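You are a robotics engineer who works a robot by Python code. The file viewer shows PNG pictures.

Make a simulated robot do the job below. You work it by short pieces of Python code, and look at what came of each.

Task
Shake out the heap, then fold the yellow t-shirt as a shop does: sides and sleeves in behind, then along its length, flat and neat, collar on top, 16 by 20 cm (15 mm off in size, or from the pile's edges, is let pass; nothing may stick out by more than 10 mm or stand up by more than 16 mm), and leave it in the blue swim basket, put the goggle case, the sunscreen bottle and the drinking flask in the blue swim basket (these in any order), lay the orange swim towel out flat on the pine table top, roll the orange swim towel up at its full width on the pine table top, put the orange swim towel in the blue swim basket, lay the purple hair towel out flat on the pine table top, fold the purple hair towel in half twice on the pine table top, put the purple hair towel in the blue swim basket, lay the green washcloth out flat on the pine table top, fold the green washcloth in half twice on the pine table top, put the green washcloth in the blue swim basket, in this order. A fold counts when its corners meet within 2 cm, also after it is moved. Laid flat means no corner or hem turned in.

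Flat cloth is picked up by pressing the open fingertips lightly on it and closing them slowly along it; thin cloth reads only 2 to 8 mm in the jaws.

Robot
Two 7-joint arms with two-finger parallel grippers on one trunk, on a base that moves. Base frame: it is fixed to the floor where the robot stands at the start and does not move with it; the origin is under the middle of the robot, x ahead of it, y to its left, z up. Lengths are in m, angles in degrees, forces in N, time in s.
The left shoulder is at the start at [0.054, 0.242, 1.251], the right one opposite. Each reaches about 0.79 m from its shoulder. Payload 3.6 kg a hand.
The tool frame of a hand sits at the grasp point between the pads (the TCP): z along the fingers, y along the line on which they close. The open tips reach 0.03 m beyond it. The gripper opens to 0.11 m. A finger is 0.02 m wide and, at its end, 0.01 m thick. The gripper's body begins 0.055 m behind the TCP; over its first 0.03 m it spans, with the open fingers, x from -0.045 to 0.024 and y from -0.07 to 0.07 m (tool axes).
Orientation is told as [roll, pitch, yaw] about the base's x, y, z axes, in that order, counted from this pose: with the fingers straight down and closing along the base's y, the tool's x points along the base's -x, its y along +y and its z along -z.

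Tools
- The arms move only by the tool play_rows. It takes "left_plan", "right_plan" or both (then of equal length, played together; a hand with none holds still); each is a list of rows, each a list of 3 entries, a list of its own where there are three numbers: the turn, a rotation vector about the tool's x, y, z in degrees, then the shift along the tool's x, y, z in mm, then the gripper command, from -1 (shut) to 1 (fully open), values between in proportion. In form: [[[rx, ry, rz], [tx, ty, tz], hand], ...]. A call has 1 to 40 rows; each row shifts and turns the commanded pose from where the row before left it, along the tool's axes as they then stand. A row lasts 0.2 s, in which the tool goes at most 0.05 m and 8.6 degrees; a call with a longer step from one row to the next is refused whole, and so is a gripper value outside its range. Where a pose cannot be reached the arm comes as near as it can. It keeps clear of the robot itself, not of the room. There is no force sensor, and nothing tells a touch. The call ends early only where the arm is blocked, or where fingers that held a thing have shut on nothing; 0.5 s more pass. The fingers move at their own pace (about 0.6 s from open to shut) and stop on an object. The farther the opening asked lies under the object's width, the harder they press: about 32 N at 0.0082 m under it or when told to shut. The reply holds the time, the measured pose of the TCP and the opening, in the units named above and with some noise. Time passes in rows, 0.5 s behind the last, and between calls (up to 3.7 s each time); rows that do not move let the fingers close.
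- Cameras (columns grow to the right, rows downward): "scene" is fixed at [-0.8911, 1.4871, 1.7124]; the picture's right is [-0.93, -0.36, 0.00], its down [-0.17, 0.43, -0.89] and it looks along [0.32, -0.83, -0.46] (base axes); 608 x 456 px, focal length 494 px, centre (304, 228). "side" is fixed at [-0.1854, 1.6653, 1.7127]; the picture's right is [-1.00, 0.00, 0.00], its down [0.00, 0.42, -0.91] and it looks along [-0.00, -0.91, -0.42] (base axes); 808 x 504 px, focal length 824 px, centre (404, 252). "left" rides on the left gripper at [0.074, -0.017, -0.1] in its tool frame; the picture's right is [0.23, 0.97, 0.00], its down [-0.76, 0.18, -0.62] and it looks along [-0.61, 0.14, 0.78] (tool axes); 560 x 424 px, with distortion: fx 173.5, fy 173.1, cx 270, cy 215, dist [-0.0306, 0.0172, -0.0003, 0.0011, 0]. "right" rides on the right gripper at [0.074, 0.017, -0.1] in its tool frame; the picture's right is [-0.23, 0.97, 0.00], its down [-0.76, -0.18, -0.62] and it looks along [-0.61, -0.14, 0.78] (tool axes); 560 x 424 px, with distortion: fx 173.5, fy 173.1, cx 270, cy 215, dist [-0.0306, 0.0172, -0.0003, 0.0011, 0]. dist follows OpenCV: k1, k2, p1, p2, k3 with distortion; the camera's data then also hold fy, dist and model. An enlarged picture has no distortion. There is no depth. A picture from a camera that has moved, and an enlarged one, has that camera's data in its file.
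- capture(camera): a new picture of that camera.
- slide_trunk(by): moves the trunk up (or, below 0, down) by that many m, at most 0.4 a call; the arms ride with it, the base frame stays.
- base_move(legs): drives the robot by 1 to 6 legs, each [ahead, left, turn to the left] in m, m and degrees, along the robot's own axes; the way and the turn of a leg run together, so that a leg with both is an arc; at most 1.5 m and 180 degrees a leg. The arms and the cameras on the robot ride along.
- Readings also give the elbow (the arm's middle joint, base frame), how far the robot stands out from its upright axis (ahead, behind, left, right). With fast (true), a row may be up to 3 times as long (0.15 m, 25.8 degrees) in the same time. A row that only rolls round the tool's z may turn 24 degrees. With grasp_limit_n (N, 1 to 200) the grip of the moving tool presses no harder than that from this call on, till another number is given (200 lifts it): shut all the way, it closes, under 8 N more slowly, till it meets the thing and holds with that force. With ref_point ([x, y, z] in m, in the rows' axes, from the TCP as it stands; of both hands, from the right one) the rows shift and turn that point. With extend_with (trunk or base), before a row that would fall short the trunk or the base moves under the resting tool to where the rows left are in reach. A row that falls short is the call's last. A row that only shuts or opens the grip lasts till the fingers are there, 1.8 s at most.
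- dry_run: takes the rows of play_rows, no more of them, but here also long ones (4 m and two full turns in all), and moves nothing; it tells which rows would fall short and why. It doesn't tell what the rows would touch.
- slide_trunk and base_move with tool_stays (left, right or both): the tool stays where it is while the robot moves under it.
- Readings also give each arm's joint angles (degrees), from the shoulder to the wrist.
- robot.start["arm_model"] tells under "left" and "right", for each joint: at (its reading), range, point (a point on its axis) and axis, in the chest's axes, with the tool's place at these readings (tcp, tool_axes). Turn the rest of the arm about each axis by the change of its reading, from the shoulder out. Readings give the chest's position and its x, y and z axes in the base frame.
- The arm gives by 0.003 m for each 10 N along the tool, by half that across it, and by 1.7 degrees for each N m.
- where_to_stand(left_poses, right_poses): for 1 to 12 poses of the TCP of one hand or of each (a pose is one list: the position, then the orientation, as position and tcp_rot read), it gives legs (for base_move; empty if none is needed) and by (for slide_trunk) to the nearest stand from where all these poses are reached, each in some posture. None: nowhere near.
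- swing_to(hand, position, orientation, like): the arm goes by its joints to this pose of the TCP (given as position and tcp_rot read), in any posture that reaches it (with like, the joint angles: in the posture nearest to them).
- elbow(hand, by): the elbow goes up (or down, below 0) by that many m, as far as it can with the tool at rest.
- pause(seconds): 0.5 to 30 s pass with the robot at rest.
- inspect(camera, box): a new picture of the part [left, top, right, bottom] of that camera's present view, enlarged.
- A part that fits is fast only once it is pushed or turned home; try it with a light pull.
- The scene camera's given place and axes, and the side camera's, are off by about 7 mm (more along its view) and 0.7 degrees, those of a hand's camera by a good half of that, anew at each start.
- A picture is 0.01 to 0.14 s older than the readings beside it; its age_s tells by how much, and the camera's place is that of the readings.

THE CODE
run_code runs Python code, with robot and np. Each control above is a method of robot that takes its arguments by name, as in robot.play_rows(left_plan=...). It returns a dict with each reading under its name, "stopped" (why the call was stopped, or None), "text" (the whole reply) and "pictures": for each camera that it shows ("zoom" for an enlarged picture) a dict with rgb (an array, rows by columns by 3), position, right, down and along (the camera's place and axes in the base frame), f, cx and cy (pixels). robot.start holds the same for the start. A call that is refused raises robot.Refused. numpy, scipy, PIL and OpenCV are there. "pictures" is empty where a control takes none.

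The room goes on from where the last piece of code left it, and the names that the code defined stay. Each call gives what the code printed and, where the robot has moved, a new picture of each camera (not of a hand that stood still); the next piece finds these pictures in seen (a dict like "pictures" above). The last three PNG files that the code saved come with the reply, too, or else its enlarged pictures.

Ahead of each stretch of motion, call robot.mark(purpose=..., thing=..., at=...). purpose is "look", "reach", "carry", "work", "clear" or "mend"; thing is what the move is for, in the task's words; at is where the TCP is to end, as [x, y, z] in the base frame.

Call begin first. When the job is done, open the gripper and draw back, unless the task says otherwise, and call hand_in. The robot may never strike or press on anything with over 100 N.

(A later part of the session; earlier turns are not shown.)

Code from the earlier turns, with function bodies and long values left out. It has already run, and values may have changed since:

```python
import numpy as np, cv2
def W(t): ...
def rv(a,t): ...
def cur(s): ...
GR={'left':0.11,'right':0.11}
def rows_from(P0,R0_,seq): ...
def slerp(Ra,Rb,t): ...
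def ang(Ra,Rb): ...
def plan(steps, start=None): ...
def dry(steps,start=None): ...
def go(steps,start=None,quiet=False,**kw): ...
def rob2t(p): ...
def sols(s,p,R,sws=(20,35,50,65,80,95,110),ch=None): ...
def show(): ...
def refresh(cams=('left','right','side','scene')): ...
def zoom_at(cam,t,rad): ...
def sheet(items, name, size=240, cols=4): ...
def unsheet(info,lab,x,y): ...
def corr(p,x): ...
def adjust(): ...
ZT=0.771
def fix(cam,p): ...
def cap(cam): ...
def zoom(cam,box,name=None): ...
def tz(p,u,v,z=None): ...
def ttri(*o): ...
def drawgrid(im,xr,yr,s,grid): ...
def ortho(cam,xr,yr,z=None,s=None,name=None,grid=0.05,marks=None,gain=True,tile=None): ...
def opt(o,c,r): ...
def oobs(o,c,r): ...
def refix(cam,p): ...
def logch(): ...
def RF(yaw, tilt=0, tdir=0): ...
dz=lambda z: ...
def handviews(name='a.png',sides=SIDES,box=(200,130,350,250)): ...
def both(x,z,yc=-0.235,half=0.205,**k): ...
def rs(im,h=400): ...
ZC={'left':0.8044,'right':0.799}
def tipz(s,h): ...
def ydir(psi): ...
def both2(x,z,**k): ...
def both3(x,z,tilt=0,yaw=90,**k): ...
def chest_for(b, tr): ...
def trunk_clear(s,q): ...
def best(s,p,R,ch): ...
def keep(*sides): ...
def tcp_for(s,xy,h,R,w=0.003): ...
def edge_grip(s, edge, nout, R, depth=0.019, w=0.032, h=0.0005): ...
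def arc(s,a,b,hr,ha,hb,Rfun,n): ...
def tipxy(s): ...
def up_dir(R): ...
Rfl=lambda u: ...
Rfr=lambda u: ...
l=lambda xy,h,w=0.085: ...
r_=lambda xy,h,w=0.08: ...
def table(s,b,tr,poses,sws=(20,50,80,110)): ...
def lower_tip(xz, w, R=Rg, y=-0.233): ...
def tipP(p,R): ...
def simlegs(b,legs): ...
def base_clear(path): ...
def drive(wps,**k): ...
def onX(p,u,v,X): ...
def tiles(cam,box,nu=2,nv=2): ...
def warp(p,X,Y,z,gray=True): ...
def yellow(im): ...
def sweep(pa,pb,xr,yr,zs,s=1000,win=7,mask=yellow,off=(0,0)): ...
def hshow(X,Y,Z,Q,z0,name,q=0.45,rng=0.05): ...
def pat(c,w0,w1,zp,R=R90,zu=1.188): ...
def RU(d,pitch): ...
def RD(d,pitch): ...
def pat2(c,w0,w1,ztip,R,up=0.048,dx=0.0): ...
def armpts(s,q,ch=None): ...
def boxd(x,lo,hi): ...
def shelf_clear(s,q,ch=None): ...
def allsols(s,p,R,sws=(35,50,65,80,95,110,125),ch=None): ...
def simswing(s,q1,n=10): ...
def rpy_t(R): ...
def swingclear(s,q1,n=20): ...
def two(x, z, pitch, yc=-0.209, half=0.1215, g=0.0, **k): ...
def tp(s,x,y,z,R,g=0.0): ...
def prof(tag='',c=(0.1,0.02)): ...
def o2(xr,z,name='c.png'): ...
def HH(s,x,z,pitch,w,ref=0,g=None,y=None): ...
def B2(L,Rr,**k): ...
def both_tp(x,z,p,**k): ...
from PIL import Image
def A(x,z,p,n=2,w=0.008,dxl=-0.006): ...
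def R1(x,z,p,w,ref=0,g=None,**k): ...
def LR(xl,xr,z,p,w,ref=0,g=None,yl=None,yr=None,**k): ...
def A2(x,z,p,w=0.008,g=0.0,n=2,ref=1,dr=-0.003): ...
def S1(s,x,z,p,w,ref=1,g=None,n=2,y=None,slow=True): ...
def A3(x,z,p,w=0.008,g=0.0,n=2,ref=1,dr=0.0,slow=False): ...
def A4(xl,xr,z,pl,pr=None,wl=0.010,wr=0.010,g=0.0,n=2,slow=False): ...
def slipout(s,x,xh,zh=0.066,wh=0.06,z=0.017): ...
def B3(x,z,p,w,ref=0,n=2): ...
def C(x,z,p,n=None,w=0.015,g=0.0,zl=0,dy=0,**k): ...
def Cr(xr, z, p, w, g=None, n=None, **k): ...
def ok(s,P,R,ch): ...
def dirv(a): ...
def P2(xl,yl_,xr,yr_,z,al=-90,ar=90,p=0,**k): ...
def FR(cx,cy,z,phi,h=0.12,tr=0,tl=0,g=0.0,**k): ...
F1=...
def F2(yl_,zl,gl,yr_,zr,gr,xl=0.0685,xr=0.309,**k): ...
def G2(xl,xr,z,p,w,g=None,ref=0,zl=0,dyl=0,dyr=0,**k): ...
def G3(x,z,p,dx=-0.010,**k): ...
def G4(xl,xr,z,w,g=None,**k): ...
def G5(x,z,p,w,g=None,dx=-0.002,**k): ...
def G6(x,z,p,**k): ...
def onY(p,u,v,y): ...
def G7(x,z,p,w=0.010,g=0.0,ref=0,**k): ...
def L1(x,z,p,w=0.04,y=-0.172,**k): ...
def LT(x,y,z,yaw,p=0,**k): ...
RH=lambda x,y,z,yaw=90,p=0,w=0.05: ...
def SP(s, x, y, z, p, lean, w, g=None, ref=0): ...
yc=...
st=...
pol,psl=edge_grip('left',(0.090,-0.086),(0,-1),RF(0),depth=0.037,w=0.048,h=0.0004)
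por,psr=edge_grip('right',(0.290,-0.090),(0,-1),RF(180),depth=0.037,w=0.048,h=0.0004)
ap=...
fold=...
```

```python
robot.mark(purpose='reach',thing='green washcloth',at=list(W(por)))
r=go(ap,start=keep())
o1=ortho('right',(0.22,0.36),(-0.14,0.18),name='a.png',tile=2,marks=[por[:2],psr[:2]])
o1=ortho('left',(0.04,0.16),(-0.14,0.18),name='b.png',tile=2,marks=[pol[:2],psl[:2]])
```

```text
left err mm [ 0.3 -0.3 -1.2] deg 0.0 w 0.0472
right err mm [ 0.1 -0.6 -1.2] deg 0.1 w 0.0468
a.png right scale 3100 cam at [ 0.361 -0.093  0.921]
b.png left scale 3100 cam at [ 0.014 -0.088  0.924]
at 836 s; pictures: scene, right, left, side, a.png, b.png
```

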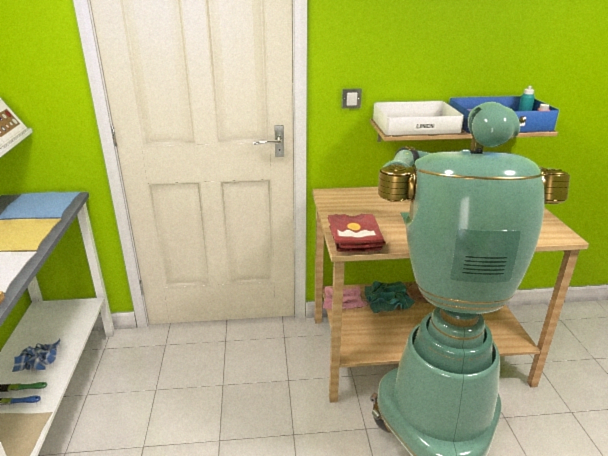

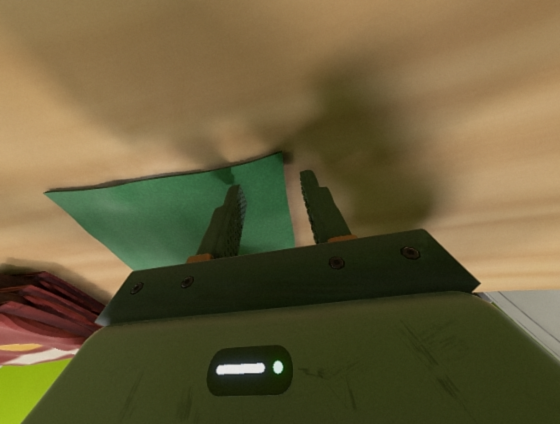

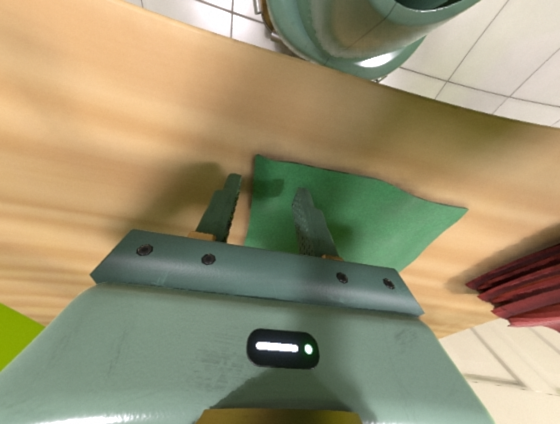

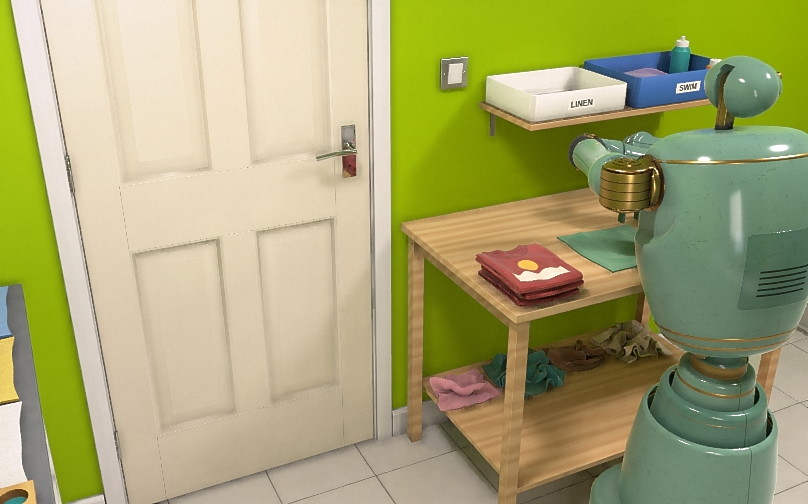

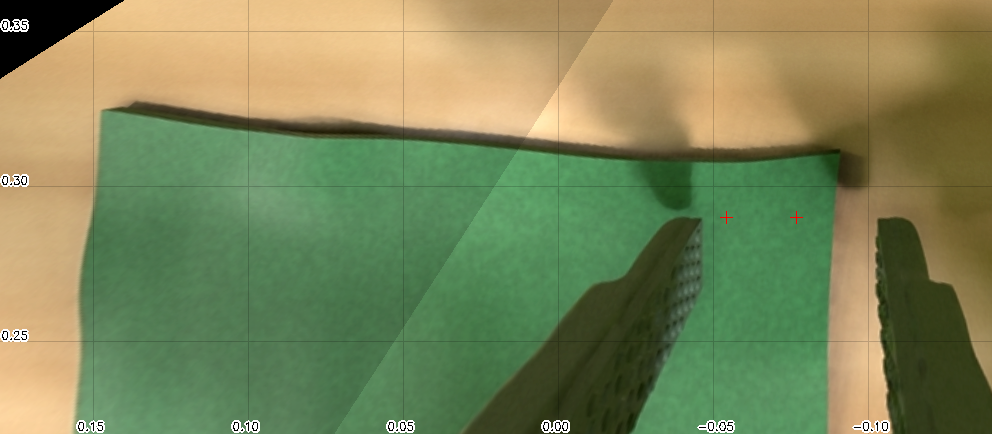

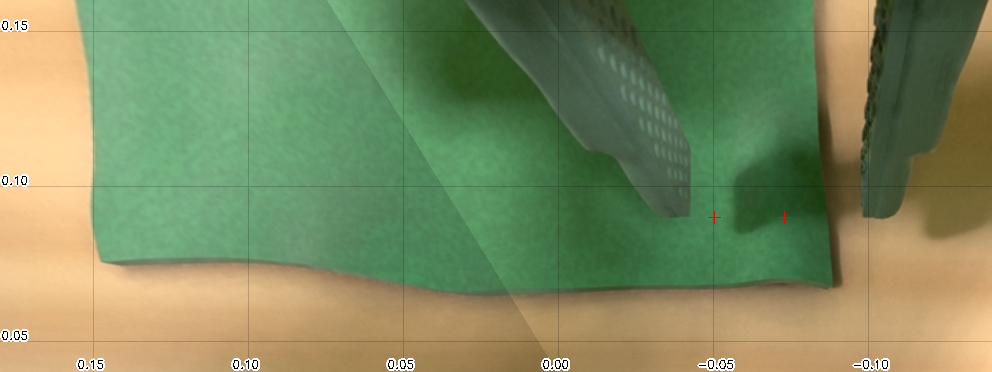

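```python
st=[dict(left=(pol,RF(0),0.048),right=(por,RF(180),0.048),n=3),dict(left=(pol,RF(0),0.048),right=(por,RF(180),0.048),n=1),
    dict(left=(psl,RF(0),0.0),right=(psr,RF(180),0.0),n=8,slow=True),dict(left=(psl,RF(0),0.0),right=(psr,RF(180),0.0),n=1)]
r=go(st,start=keep())
handviews('a.png',box=(220,140,330,220))
```

```text
left err mm [-0.  -2.   1.4] deg 0.2 w 0.0072
right err mm [-0.1 -0.8  2. ] deg 0.3 w 0.0068
at 839 s; pictures: scene, right, left, side, a.png
```

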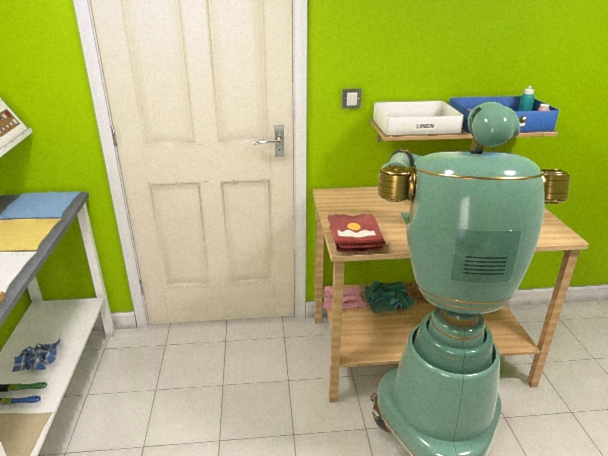

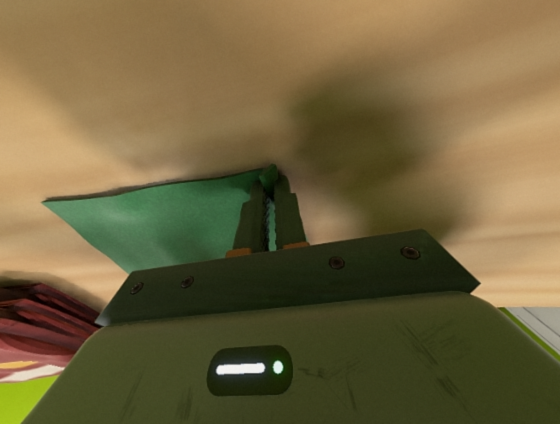

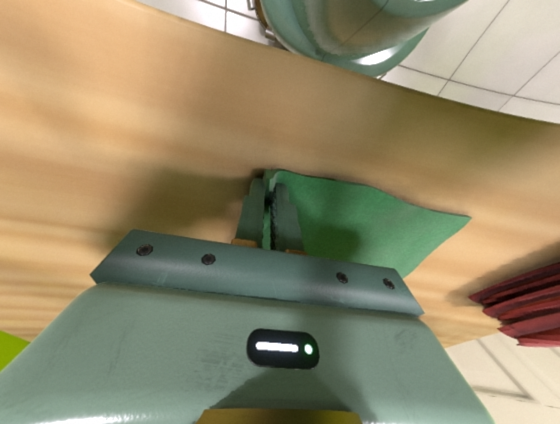

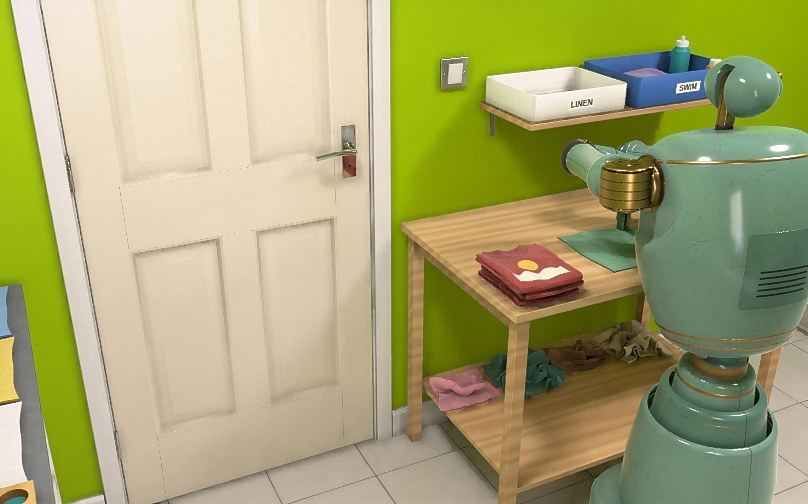

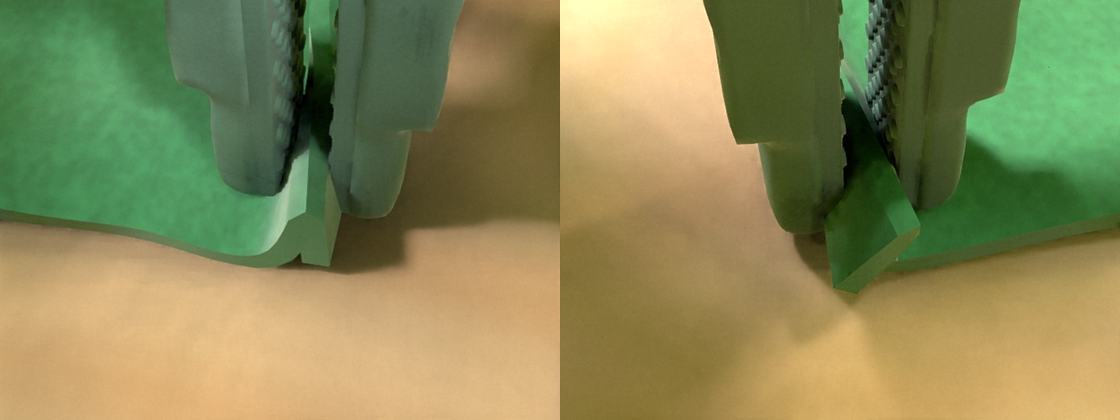

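```python
robot.mark(purpose='work',thing='green washcloth',at=list(W([0.094,0.113,ZT+0.04])))
def F3(y,z,dx,dy=-0.004,**k): return F1(y,z,xl=0.090+dx,xr=0.290+dx*1.2,yr_=y+dy,**k)
st=[F3(-0.046,0.016,0,n=2),F3(-0.031,0.039,0.001,n=2),F3(-0.002,0.064,0.002,n=2),F3(0.034,0.073,0.003,dy=-0.002,n=2),F3(0.070,0.063,0.004,dy=-0.001,n=2),F3(0.095,0.042,0.004,dy=0,n=2),F3(0.108,0.020,0.004,dy=0,n=3)]
r=dry(st,start=keep())
if 'every row' in r['text']:
    r=go(st,start=keep())
    o1=ortho('right',(0.24,0.36),(-0.02,0.18),name='a.png',tile=2.5,z=ZT+0.004)
    o1=ortho('left',(0.04,0.16),(-0.02,0.18),name='b.png',tile=2.5,z=ZT+0.004)
    handviews('c.png',box=(200,130,350,250))
```

```text
dry(15 rows): every row is in reach
left err mm [ 0.6 -0.5 -0.7] deg 0.2 w 0.0065
right err mm [-0.3 -0.4 -0.7] deg 0.1 w 0.0065
a.png right scale 5000 cam at [0.366 0.092 0.916]
b.png left scale 5000 cam at [0.018 0.093 0.919]
at 842 s; pictures: scene, right, left, side, a.png, b.png, c.png
```

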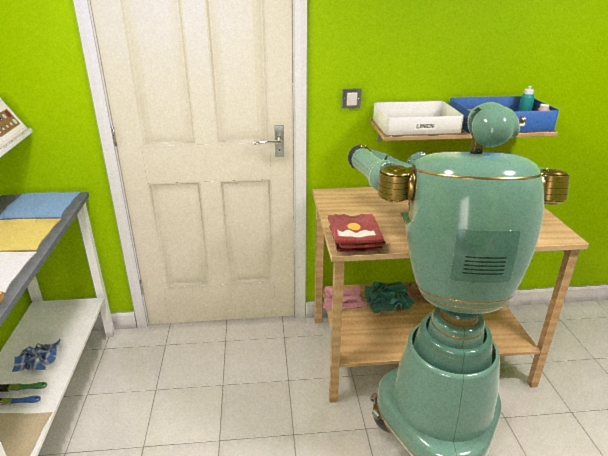

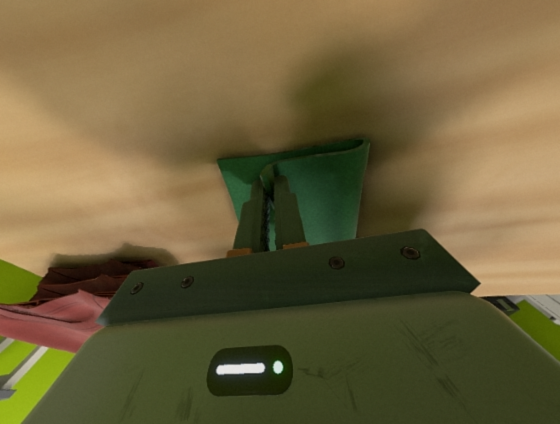

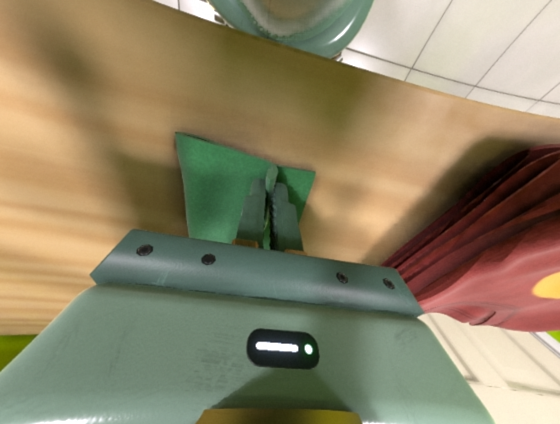

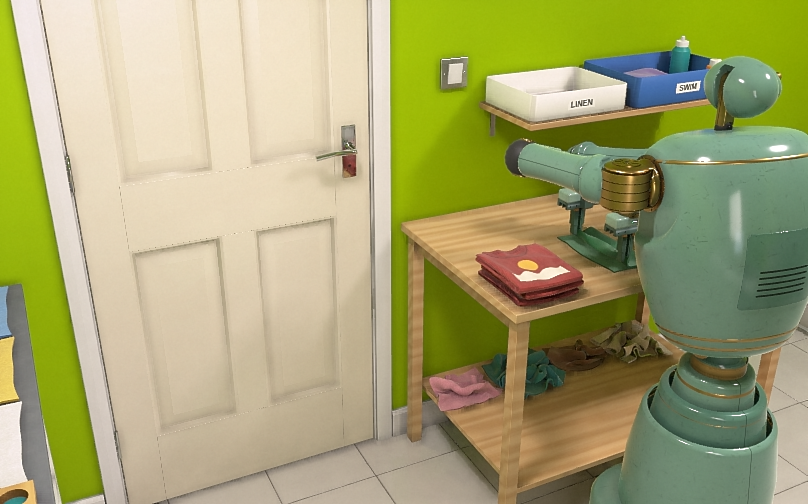

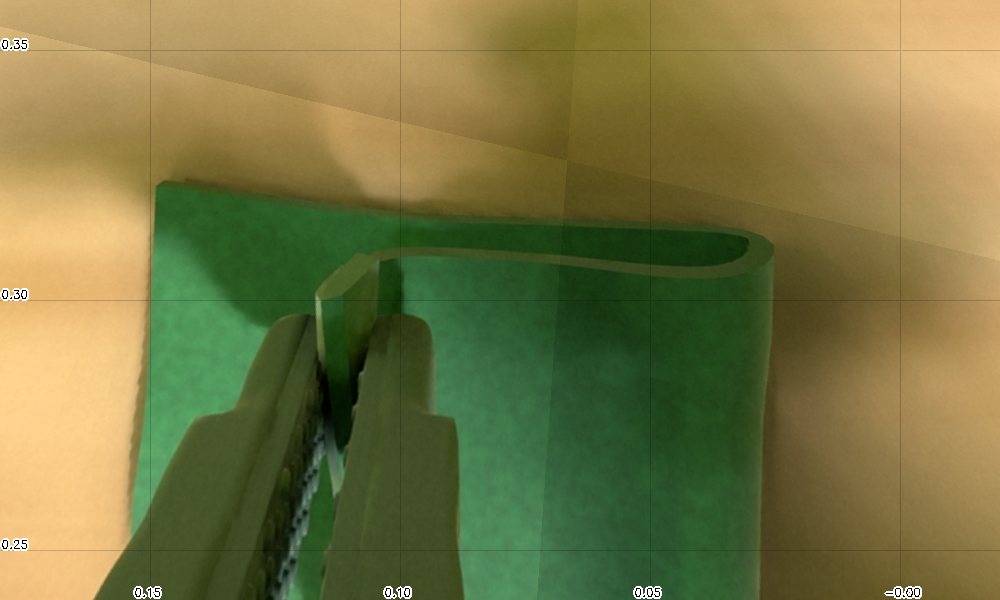

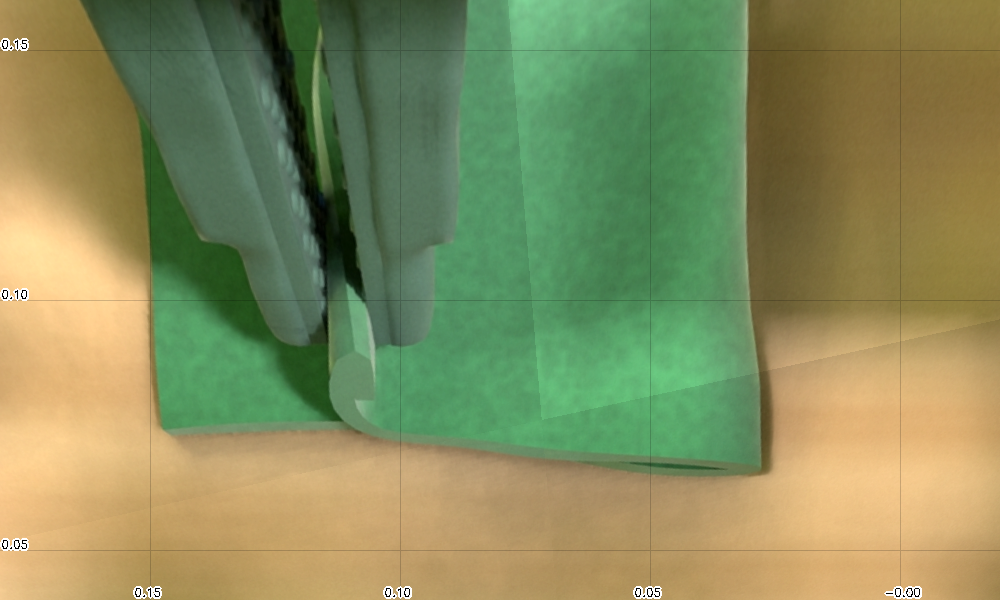

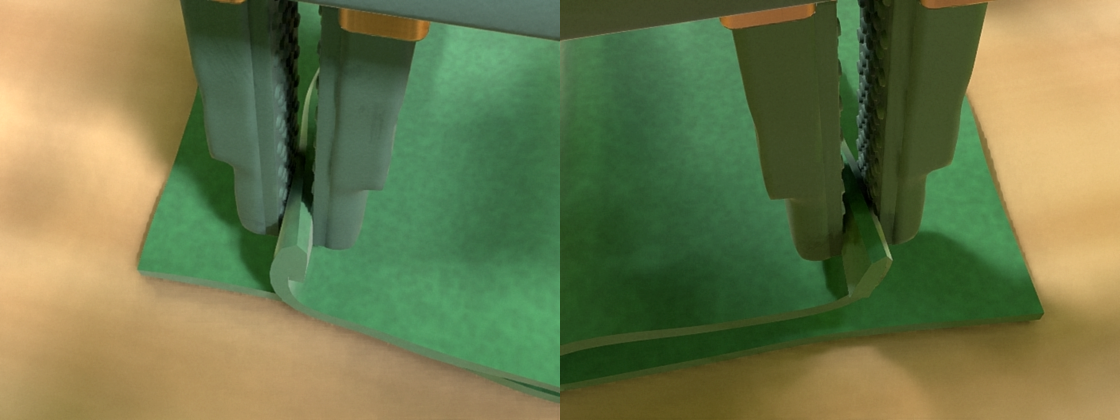

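```python
def F4(y,z,g,**k): return dict(left=tp('left',0.0935,y,ZT+z,RF(0),g),right=tp('right',0.2955,y+0.0005,ZT+z,RF(180),g),**k)
r=go([F4(0.1145,0.0115,0.0,n=2)],start=keep())
GR['left']=0.0065;GR['right']=0.0065
robot.mark(purpose='clear',thing='green washcloth',at=list(W([0.0935,0.137,ZT+0.07])))
r=go([F4(0.1375,0.0125,0.052,n=7,slow=True),F4(0.1375,0.0125,0.052,n=1),F4(0.1375,0.04,0.052,n=2)],start=keep())
o1=ortho('right',(0.24,0.36),(-0.02,0.18),name='a.png',tile=2.5,z=ZT+0.006)
o1=ortho('left',(0.04,0.16),(-0.02,0.18),name='b.png',tile=2.5,z=ZT+0.006)
z=zoom('side',(545,205,655,280),'c.png')
```

```text
left err mm [ 0.5 -0.3 -0.5] deg 0.2 w 0.0065
right err mm [-0.7 -0.2 -0.6] deg 0.1 w 0.0065
left err mm [ 0.7  0.1 -0.8] deg 0.3 w 0.0526
right err mm [-0.6 -0.2 -1.5] deg 0.3 w 0.0526
a.png right scale 5000 cam at [0.366 0.123 0.935]
b.png left scale 5000 cam at [0.018 0.123 0.939]
at 846 s; pictures: scene, right, left, side, a.png, b.png, c.png
```

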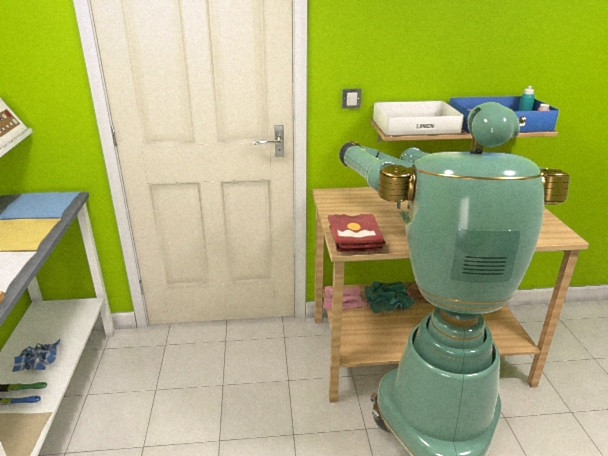

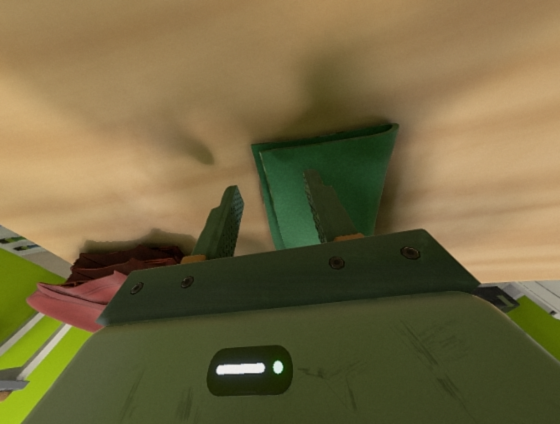

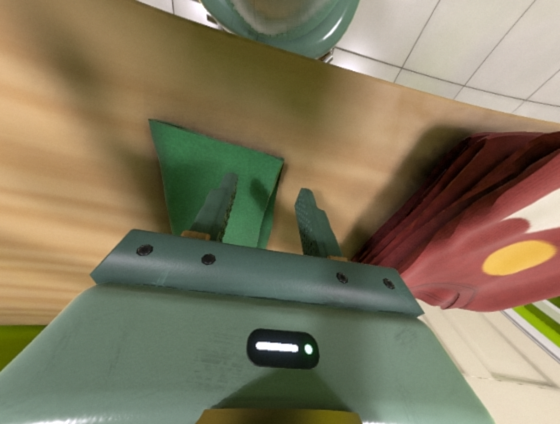

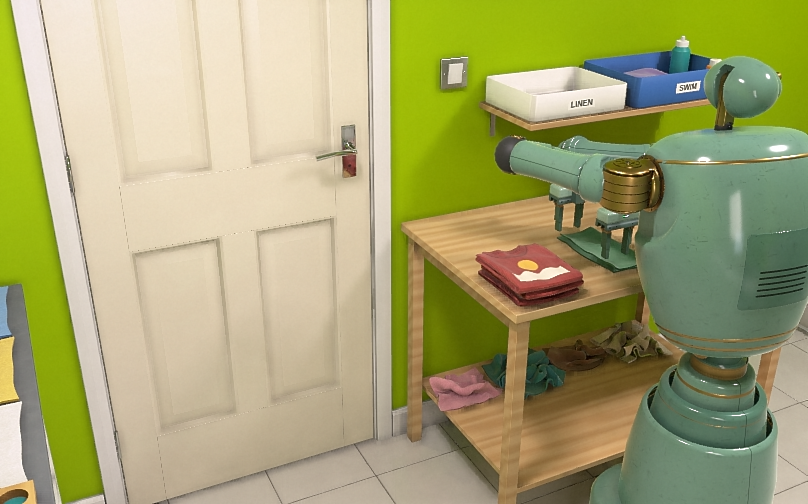

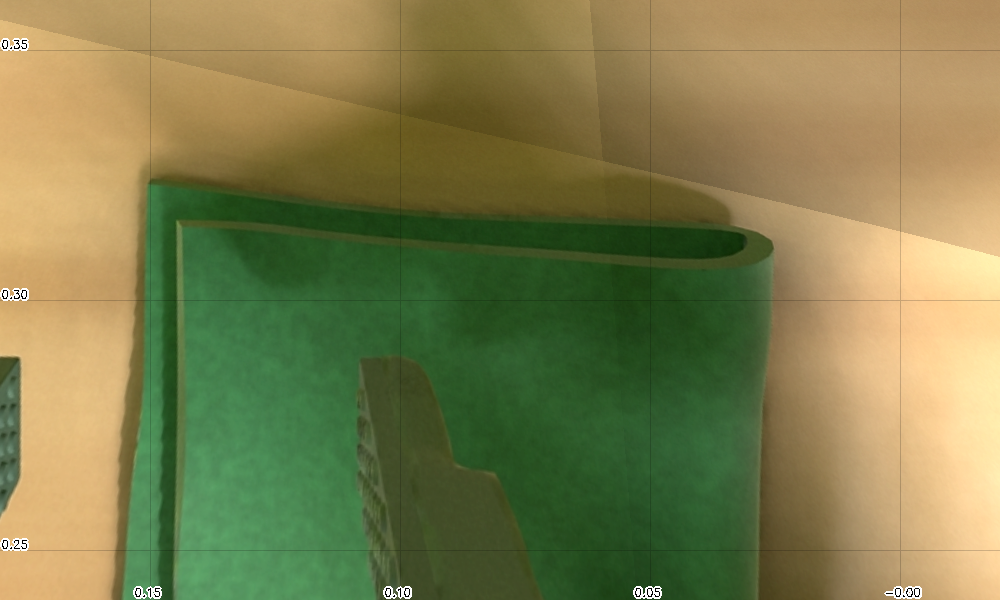

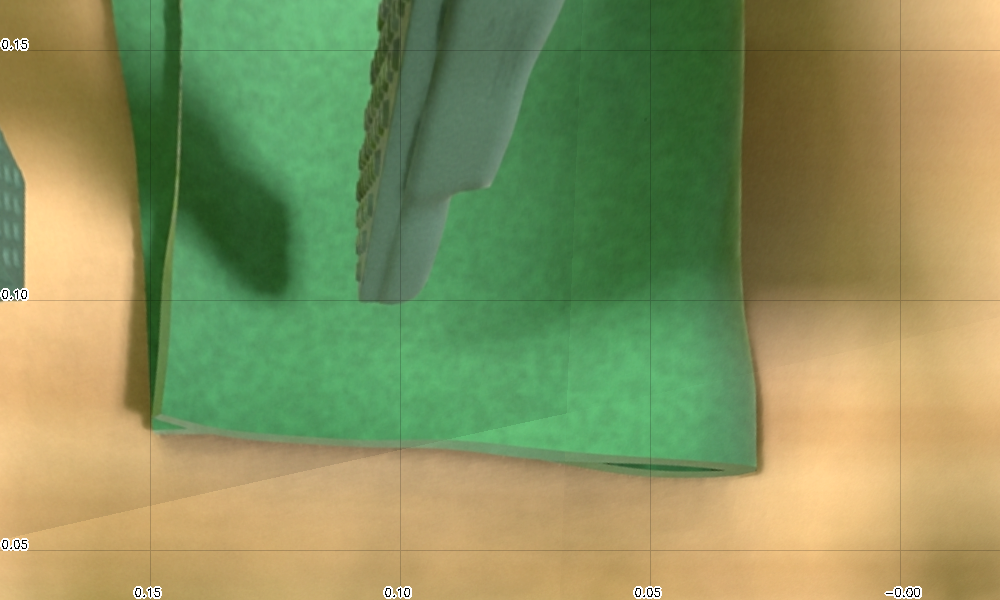

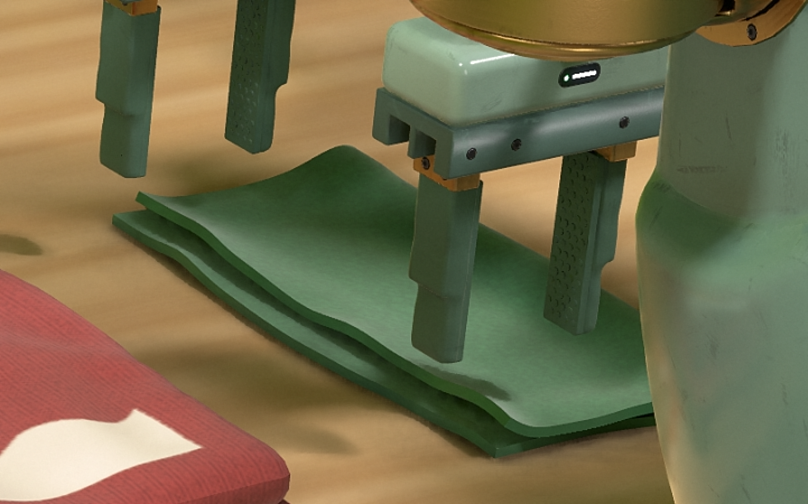

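```python
gl,gr,LN=0.1305,0.052,5
def H2(xl,xr,z,p,w,g=None,ref=0,dyl=0,dyr=0,**k):
    return dict(left=SP('left',xl,gl+dyl,z,p,LN,w,g=g,ref=ref),right=SP('right',xr,gr+dyr,z,p,LN,w,g=g,ref=ref),**k)
XL,XR=0.281,0.2755
robot.mark(purpose='reach',thing='green washcloth',at=list(W([0.305,gl,ZT+0.035])))
st=[dict(left=tp('left',0.14,0.17,ZT+0.05,RF(-40),0.052),right=tp('right',0.295,0.04,ZT+0.045,RF(138),0.052),n=6),
    dict(left=SP('left',0.24,0.165,0.042,-3,LN,0.052),right=SP('right',0.295,0.025,0.04,-5,LN,0.052),n=7),
    H2(XL,XR,0.032,-7,0.052,ref=-1,n=3)]
st2=[H2(XL,XR,0.0066,-7,0.052,ref=-1,n=4)]
cl=[H2(XL,XR,0.0050,-7,0.048,ref=-1,n=1,slow=True),H2(XL,XR,0.0043,-7,0.040,ref=-1,n=2,slow=True),H2(XL,XR,0.0046,-9.5,0.030,ref=-1,n=2,slow=True),H2(XL,XR,0.0048,-10,0.015,ref=-1,n=3,slow=True),H2(XL,XR,0.0048,-10,0.012,g=0.0,ref=-1,n=2,slow=True)]
r=dry(st+st2+cl,start=keep())
if 'every row' in r['text']:
    r=go(st,start=keep())
    o1=ortho('left',(0.04,0.36),(0.06,0.18),name='a.png',tile=2,z=ZT+0.005)
    o1=ortho('right',(0.04,0.36),(0.0,0.12),name='b.png',tile=2,z=ZT+0.005)
    z=zoom('side',(535,185,655,280),'c.png')
```

```text
dry(30 rows): every row is in reach
left err mm [ 0.8 -0.6 -0.9] deg 0.4 w 0.0526
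right err mm [-1.2  0.1 -1.4] deg 0.3 w 0.0526
a.png left scale 2500 cam at [0.306 0.218 0.922]
b.png right scale 2500 cam at [ 0.301 -0.029  0.919]
at 850 s; pictures: scene, right, left, side, a.png, b.png, c.png
```

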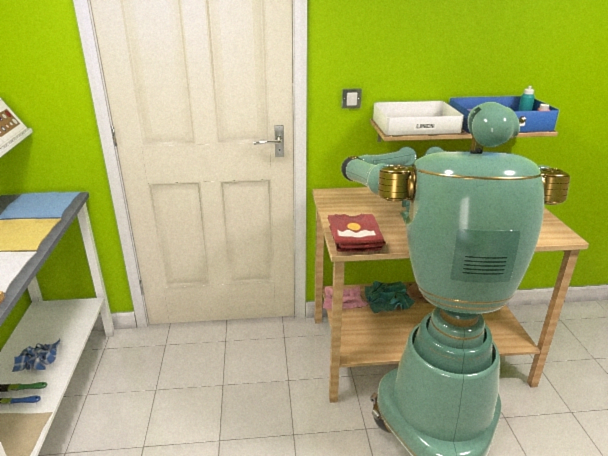

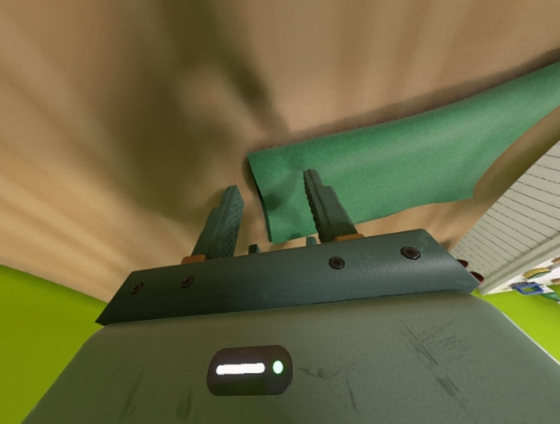

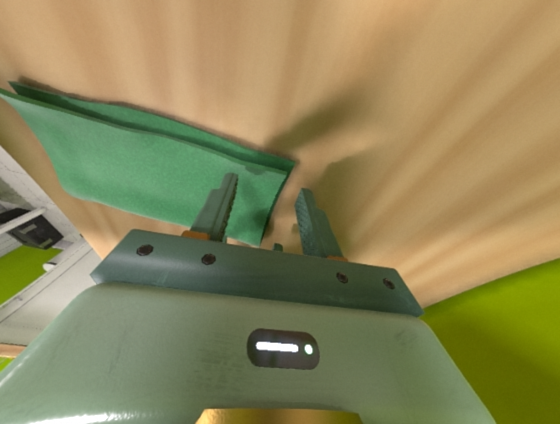

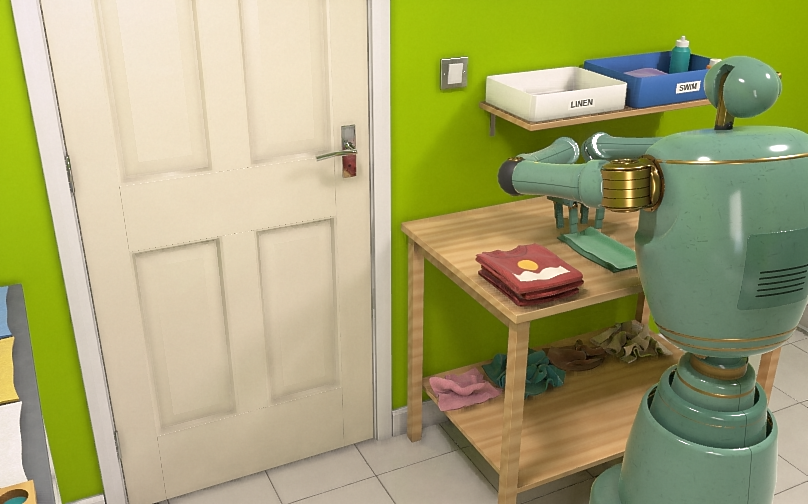

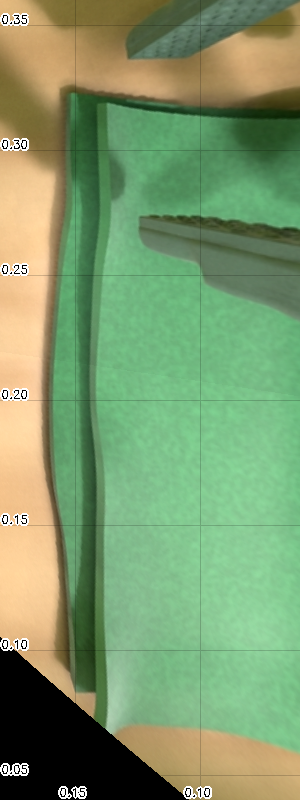

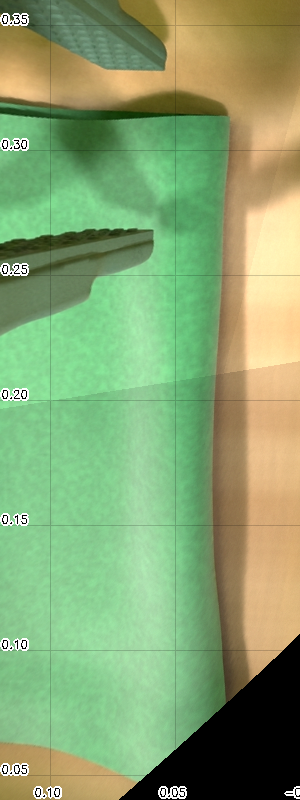

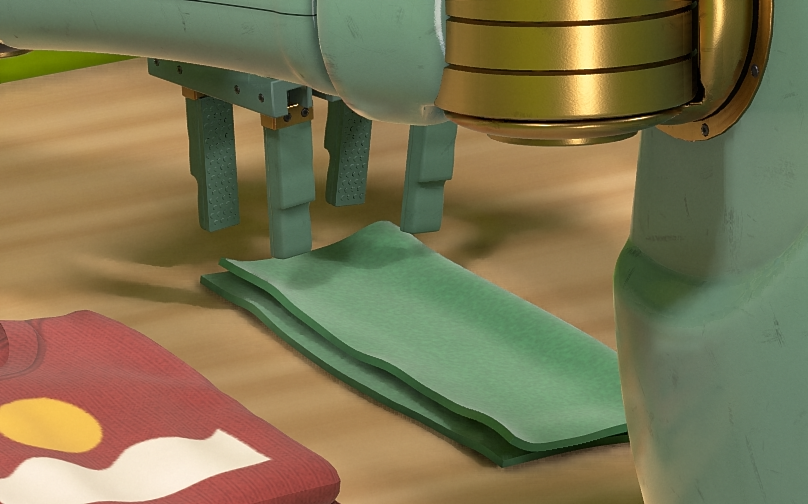

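```python
r=go(st2+[H2(XL,XR,0.0060,-7,0.052,ref=-1,n=1)]+cl,start=keep())
handviews('a.png',box=(200,130,350,250))
z=zoom('side',(535,185,655,280),'c.png')
```

```text
left err mm [ 1.  -1.4  1. ] deg 0.5 w 0.0079
right err mm [-0.6  0.1  0.7] deg 0.3 w 0.0079
at 854 s; pictures: scene, right, left, side, a.png, c.png
```

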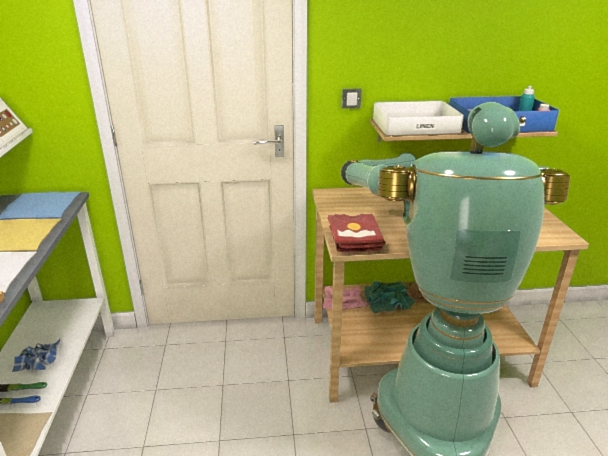

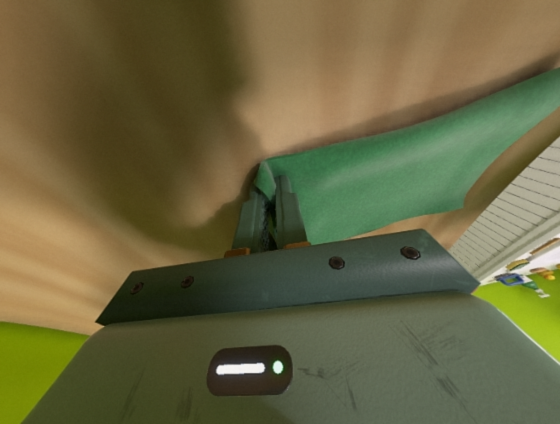

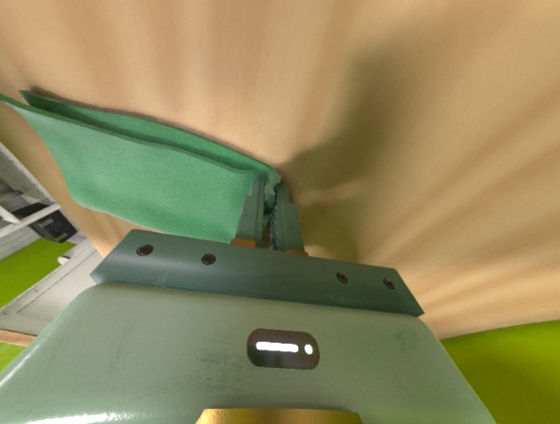

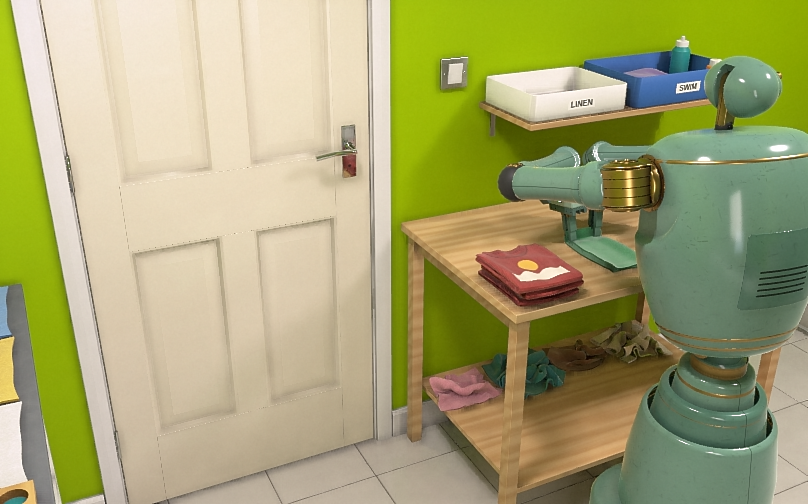

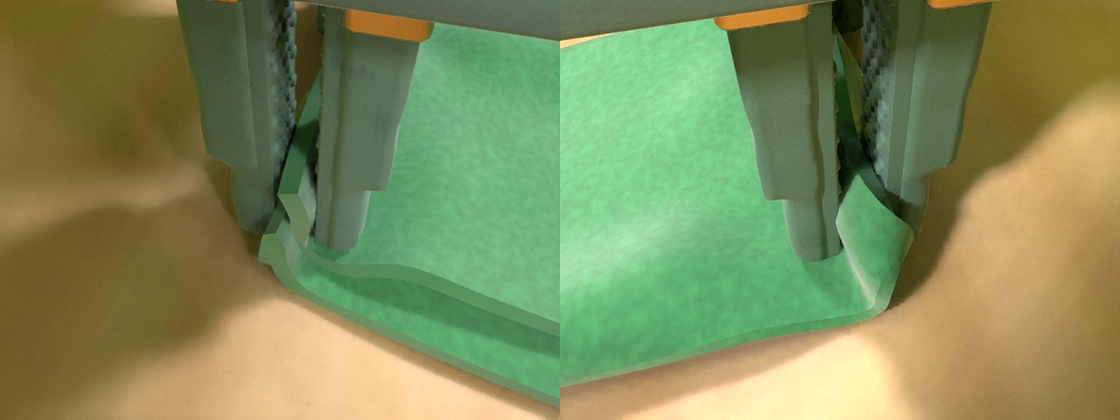

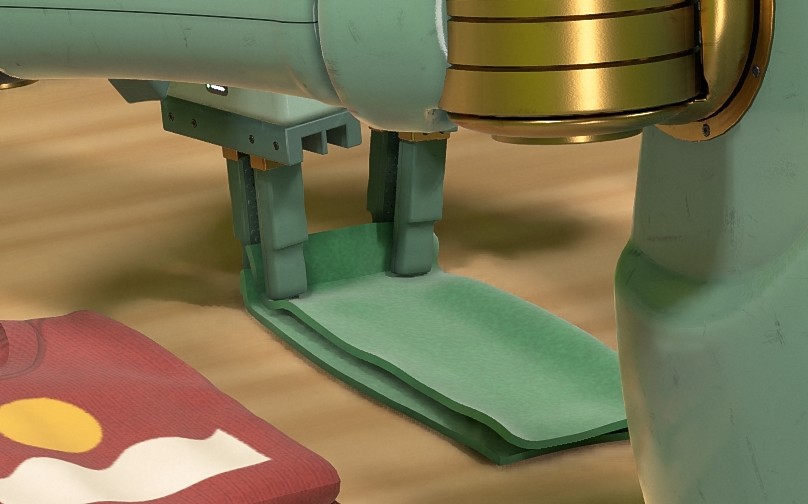

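```python
robot.mark(purpose='work',thing='green washcloth',at=list(W([0.11,gl,ZT+0.05])))
def H3(x,z,p,dx=-0.0065,**k): return H2(x,x+dx,z,p,0.008,g=0.0,ref=0,**k)
st=[H3(0.282,0.019,-8,n=2),H3(0.270,0.040,-5,n=2),H3(0.240,0.067,0,n=3),H3(0.198,0.080,3,n=3),H3(0.163,0.071,5,n=2),H3(0.138,0.053,5,n=2),H3(0.122,0.037,3,n=2)]
r=dry(st+[H3(0.10,0.022,0),H3(0.08,0.022,0)],start=keep())
if 'every row' in r['text']:
    r=go(st,start=keep())
    handviews('a.png',box=(170,110,380,270))
    o1=ortho('left',(0.03,0.23),(0.07,0.18),z=ZT+0.006,tile=2.5,s=4000)
    o2_=ortho('right',(0.03,0.23),(0.0,0.11),z=ZT+0.006,tile=2.5,s=4000)
    Image.fromarray(np.concatenate([drawgrid(o['im'].copy(),o['xr'],o['yr'],o['s'],0.05) for o in (o1,o2_)],1)).save('b.png')
    z=zoom('side',(565,205,655,280),'c.png')
```

```text
dry(18 rows): every row is in reach
left err mm [-0.  -0.7 -0.6] deg 0.5 w 0.0068
right err mm [-1.1  0.4 -0.9] deg 0.3 w 0.0068
None left scale 4000 cam at [0.099 0.218 0.928]
None right scale 4000 cam at [ 0.094 -0.029  0.926]
at 858 s; pictures: scene, right, left, side, a.png, b.png, c.png
```

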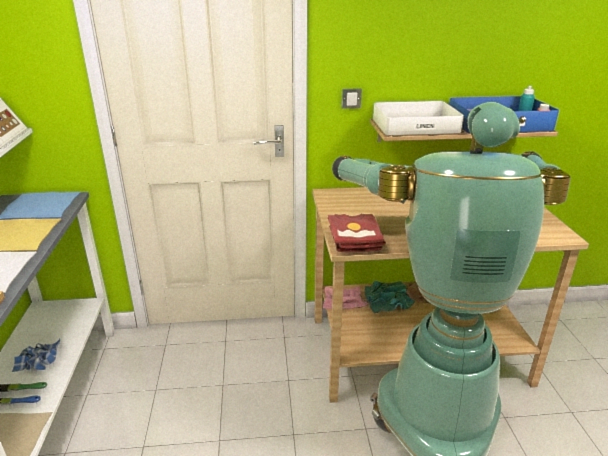

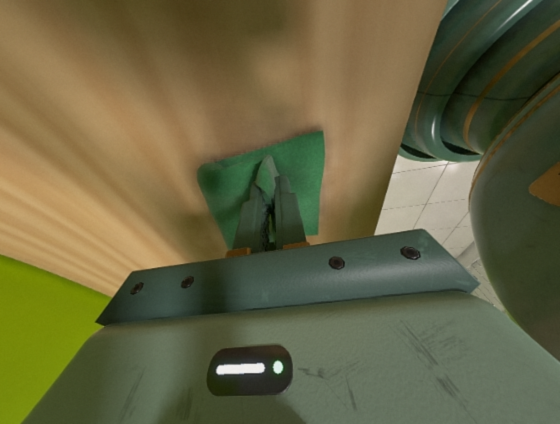

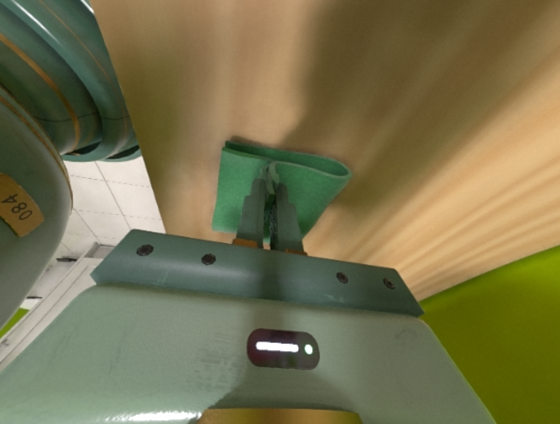

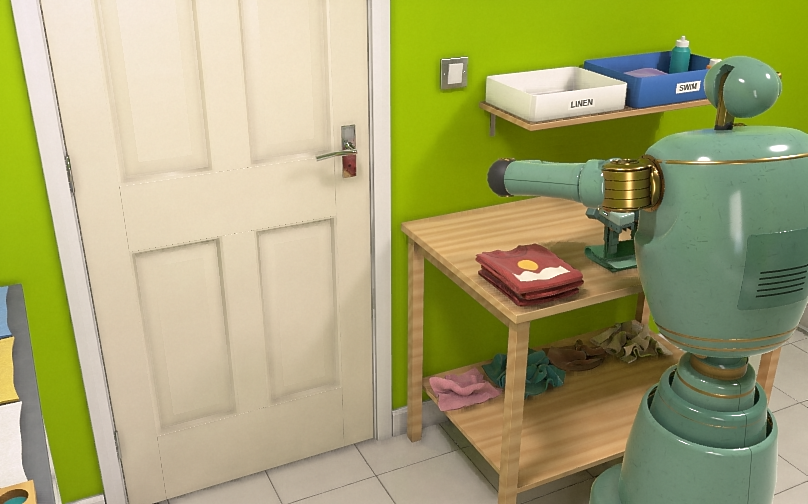

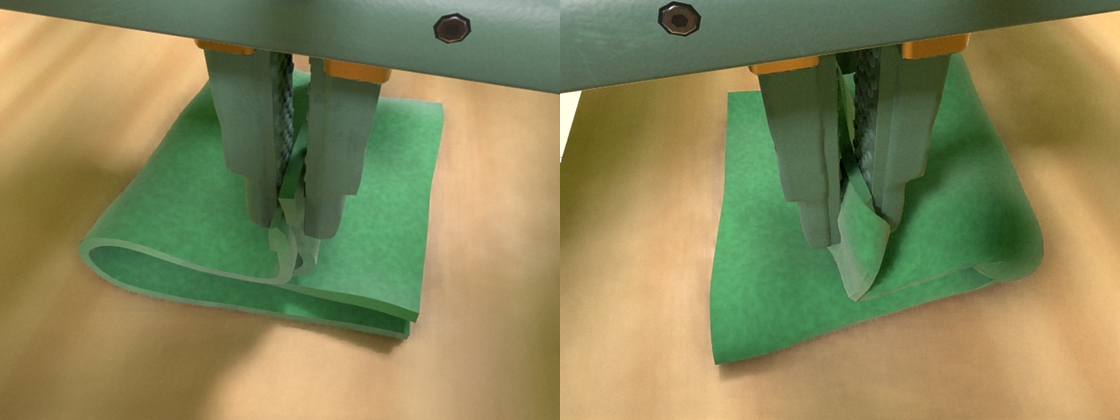

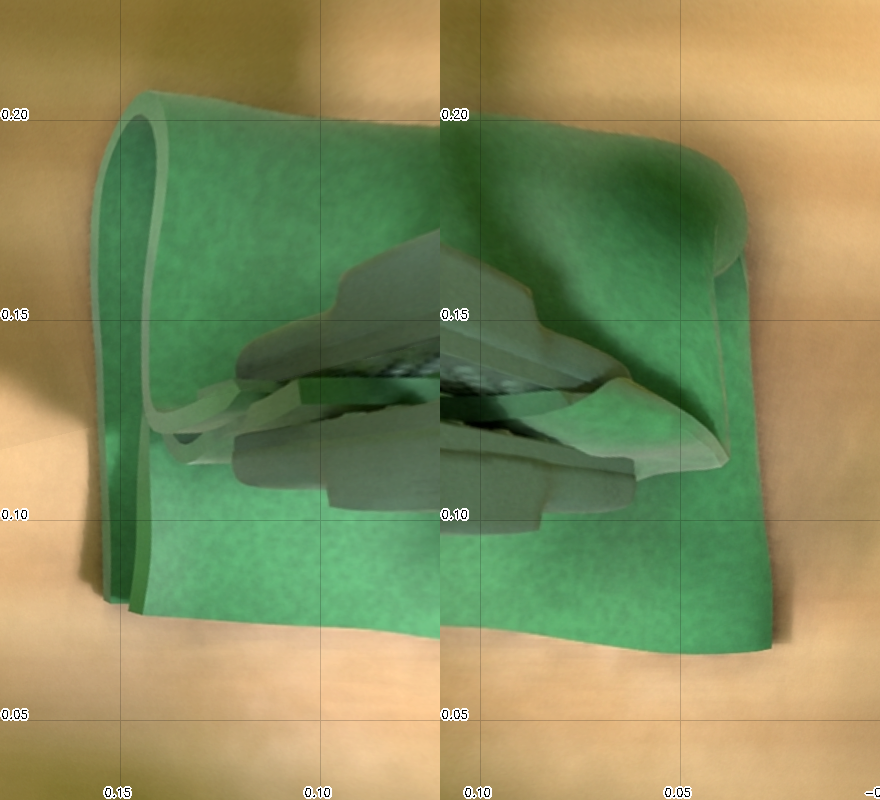

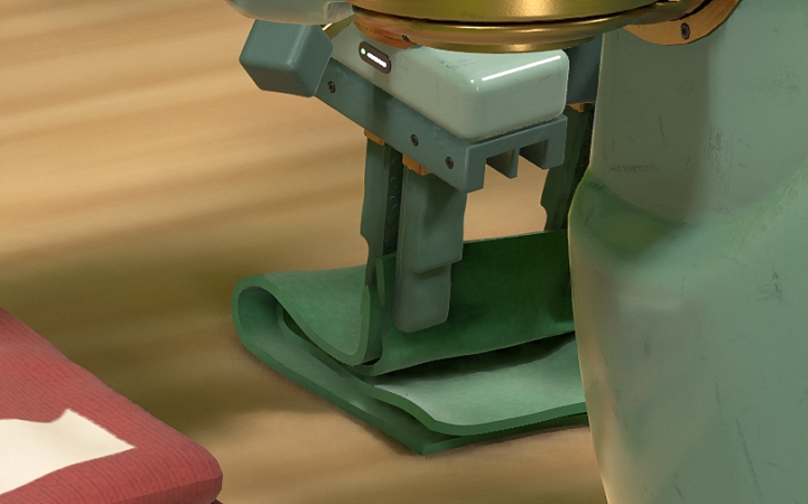

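```python
r=go([H3(0.116,0.028,1,dx=-0.008,dyl=0.003,dyr=0.002,n=2),H3(0.1125,0.021,0,dx=-0.008,dyl=0.004,dyr=0.003,n=2)],start=keep())
handviews('a.png',box=(200,130,350,250))
o1=ortho('left',(0.03,0.23),(0.07,0.18),z=ZT+0.010,tile=2.5,s=4000)
o2_=ortho('right',(0.03,0.23),(0.0,0.11),z=ZT+0.010,tile=2.5,s=4000)
Image.fromarray(np.concatenate([drawgrid(o['im'].copy(),o['xr'],o['yr'],o['s'],0.05) for o in (o1,o2_)],1)).save('b.png')
z=zoom('side',(575,225,645,275),'c.png')
```

```text
left err mm [ 0.1 -1.8 -0.2] deg 0.5 w 0.0068
right err mm [-0.1  0.4 -0.1] deg 0.5 w 0.0068
None left scale 4000 cam at [0.096 0.22  0.914]
None right scale 4000 cam at [ 0.09  -0.026  0.911]
at 859 s; pictures: scene, right, left, side, a.png, b.png, c.png
```

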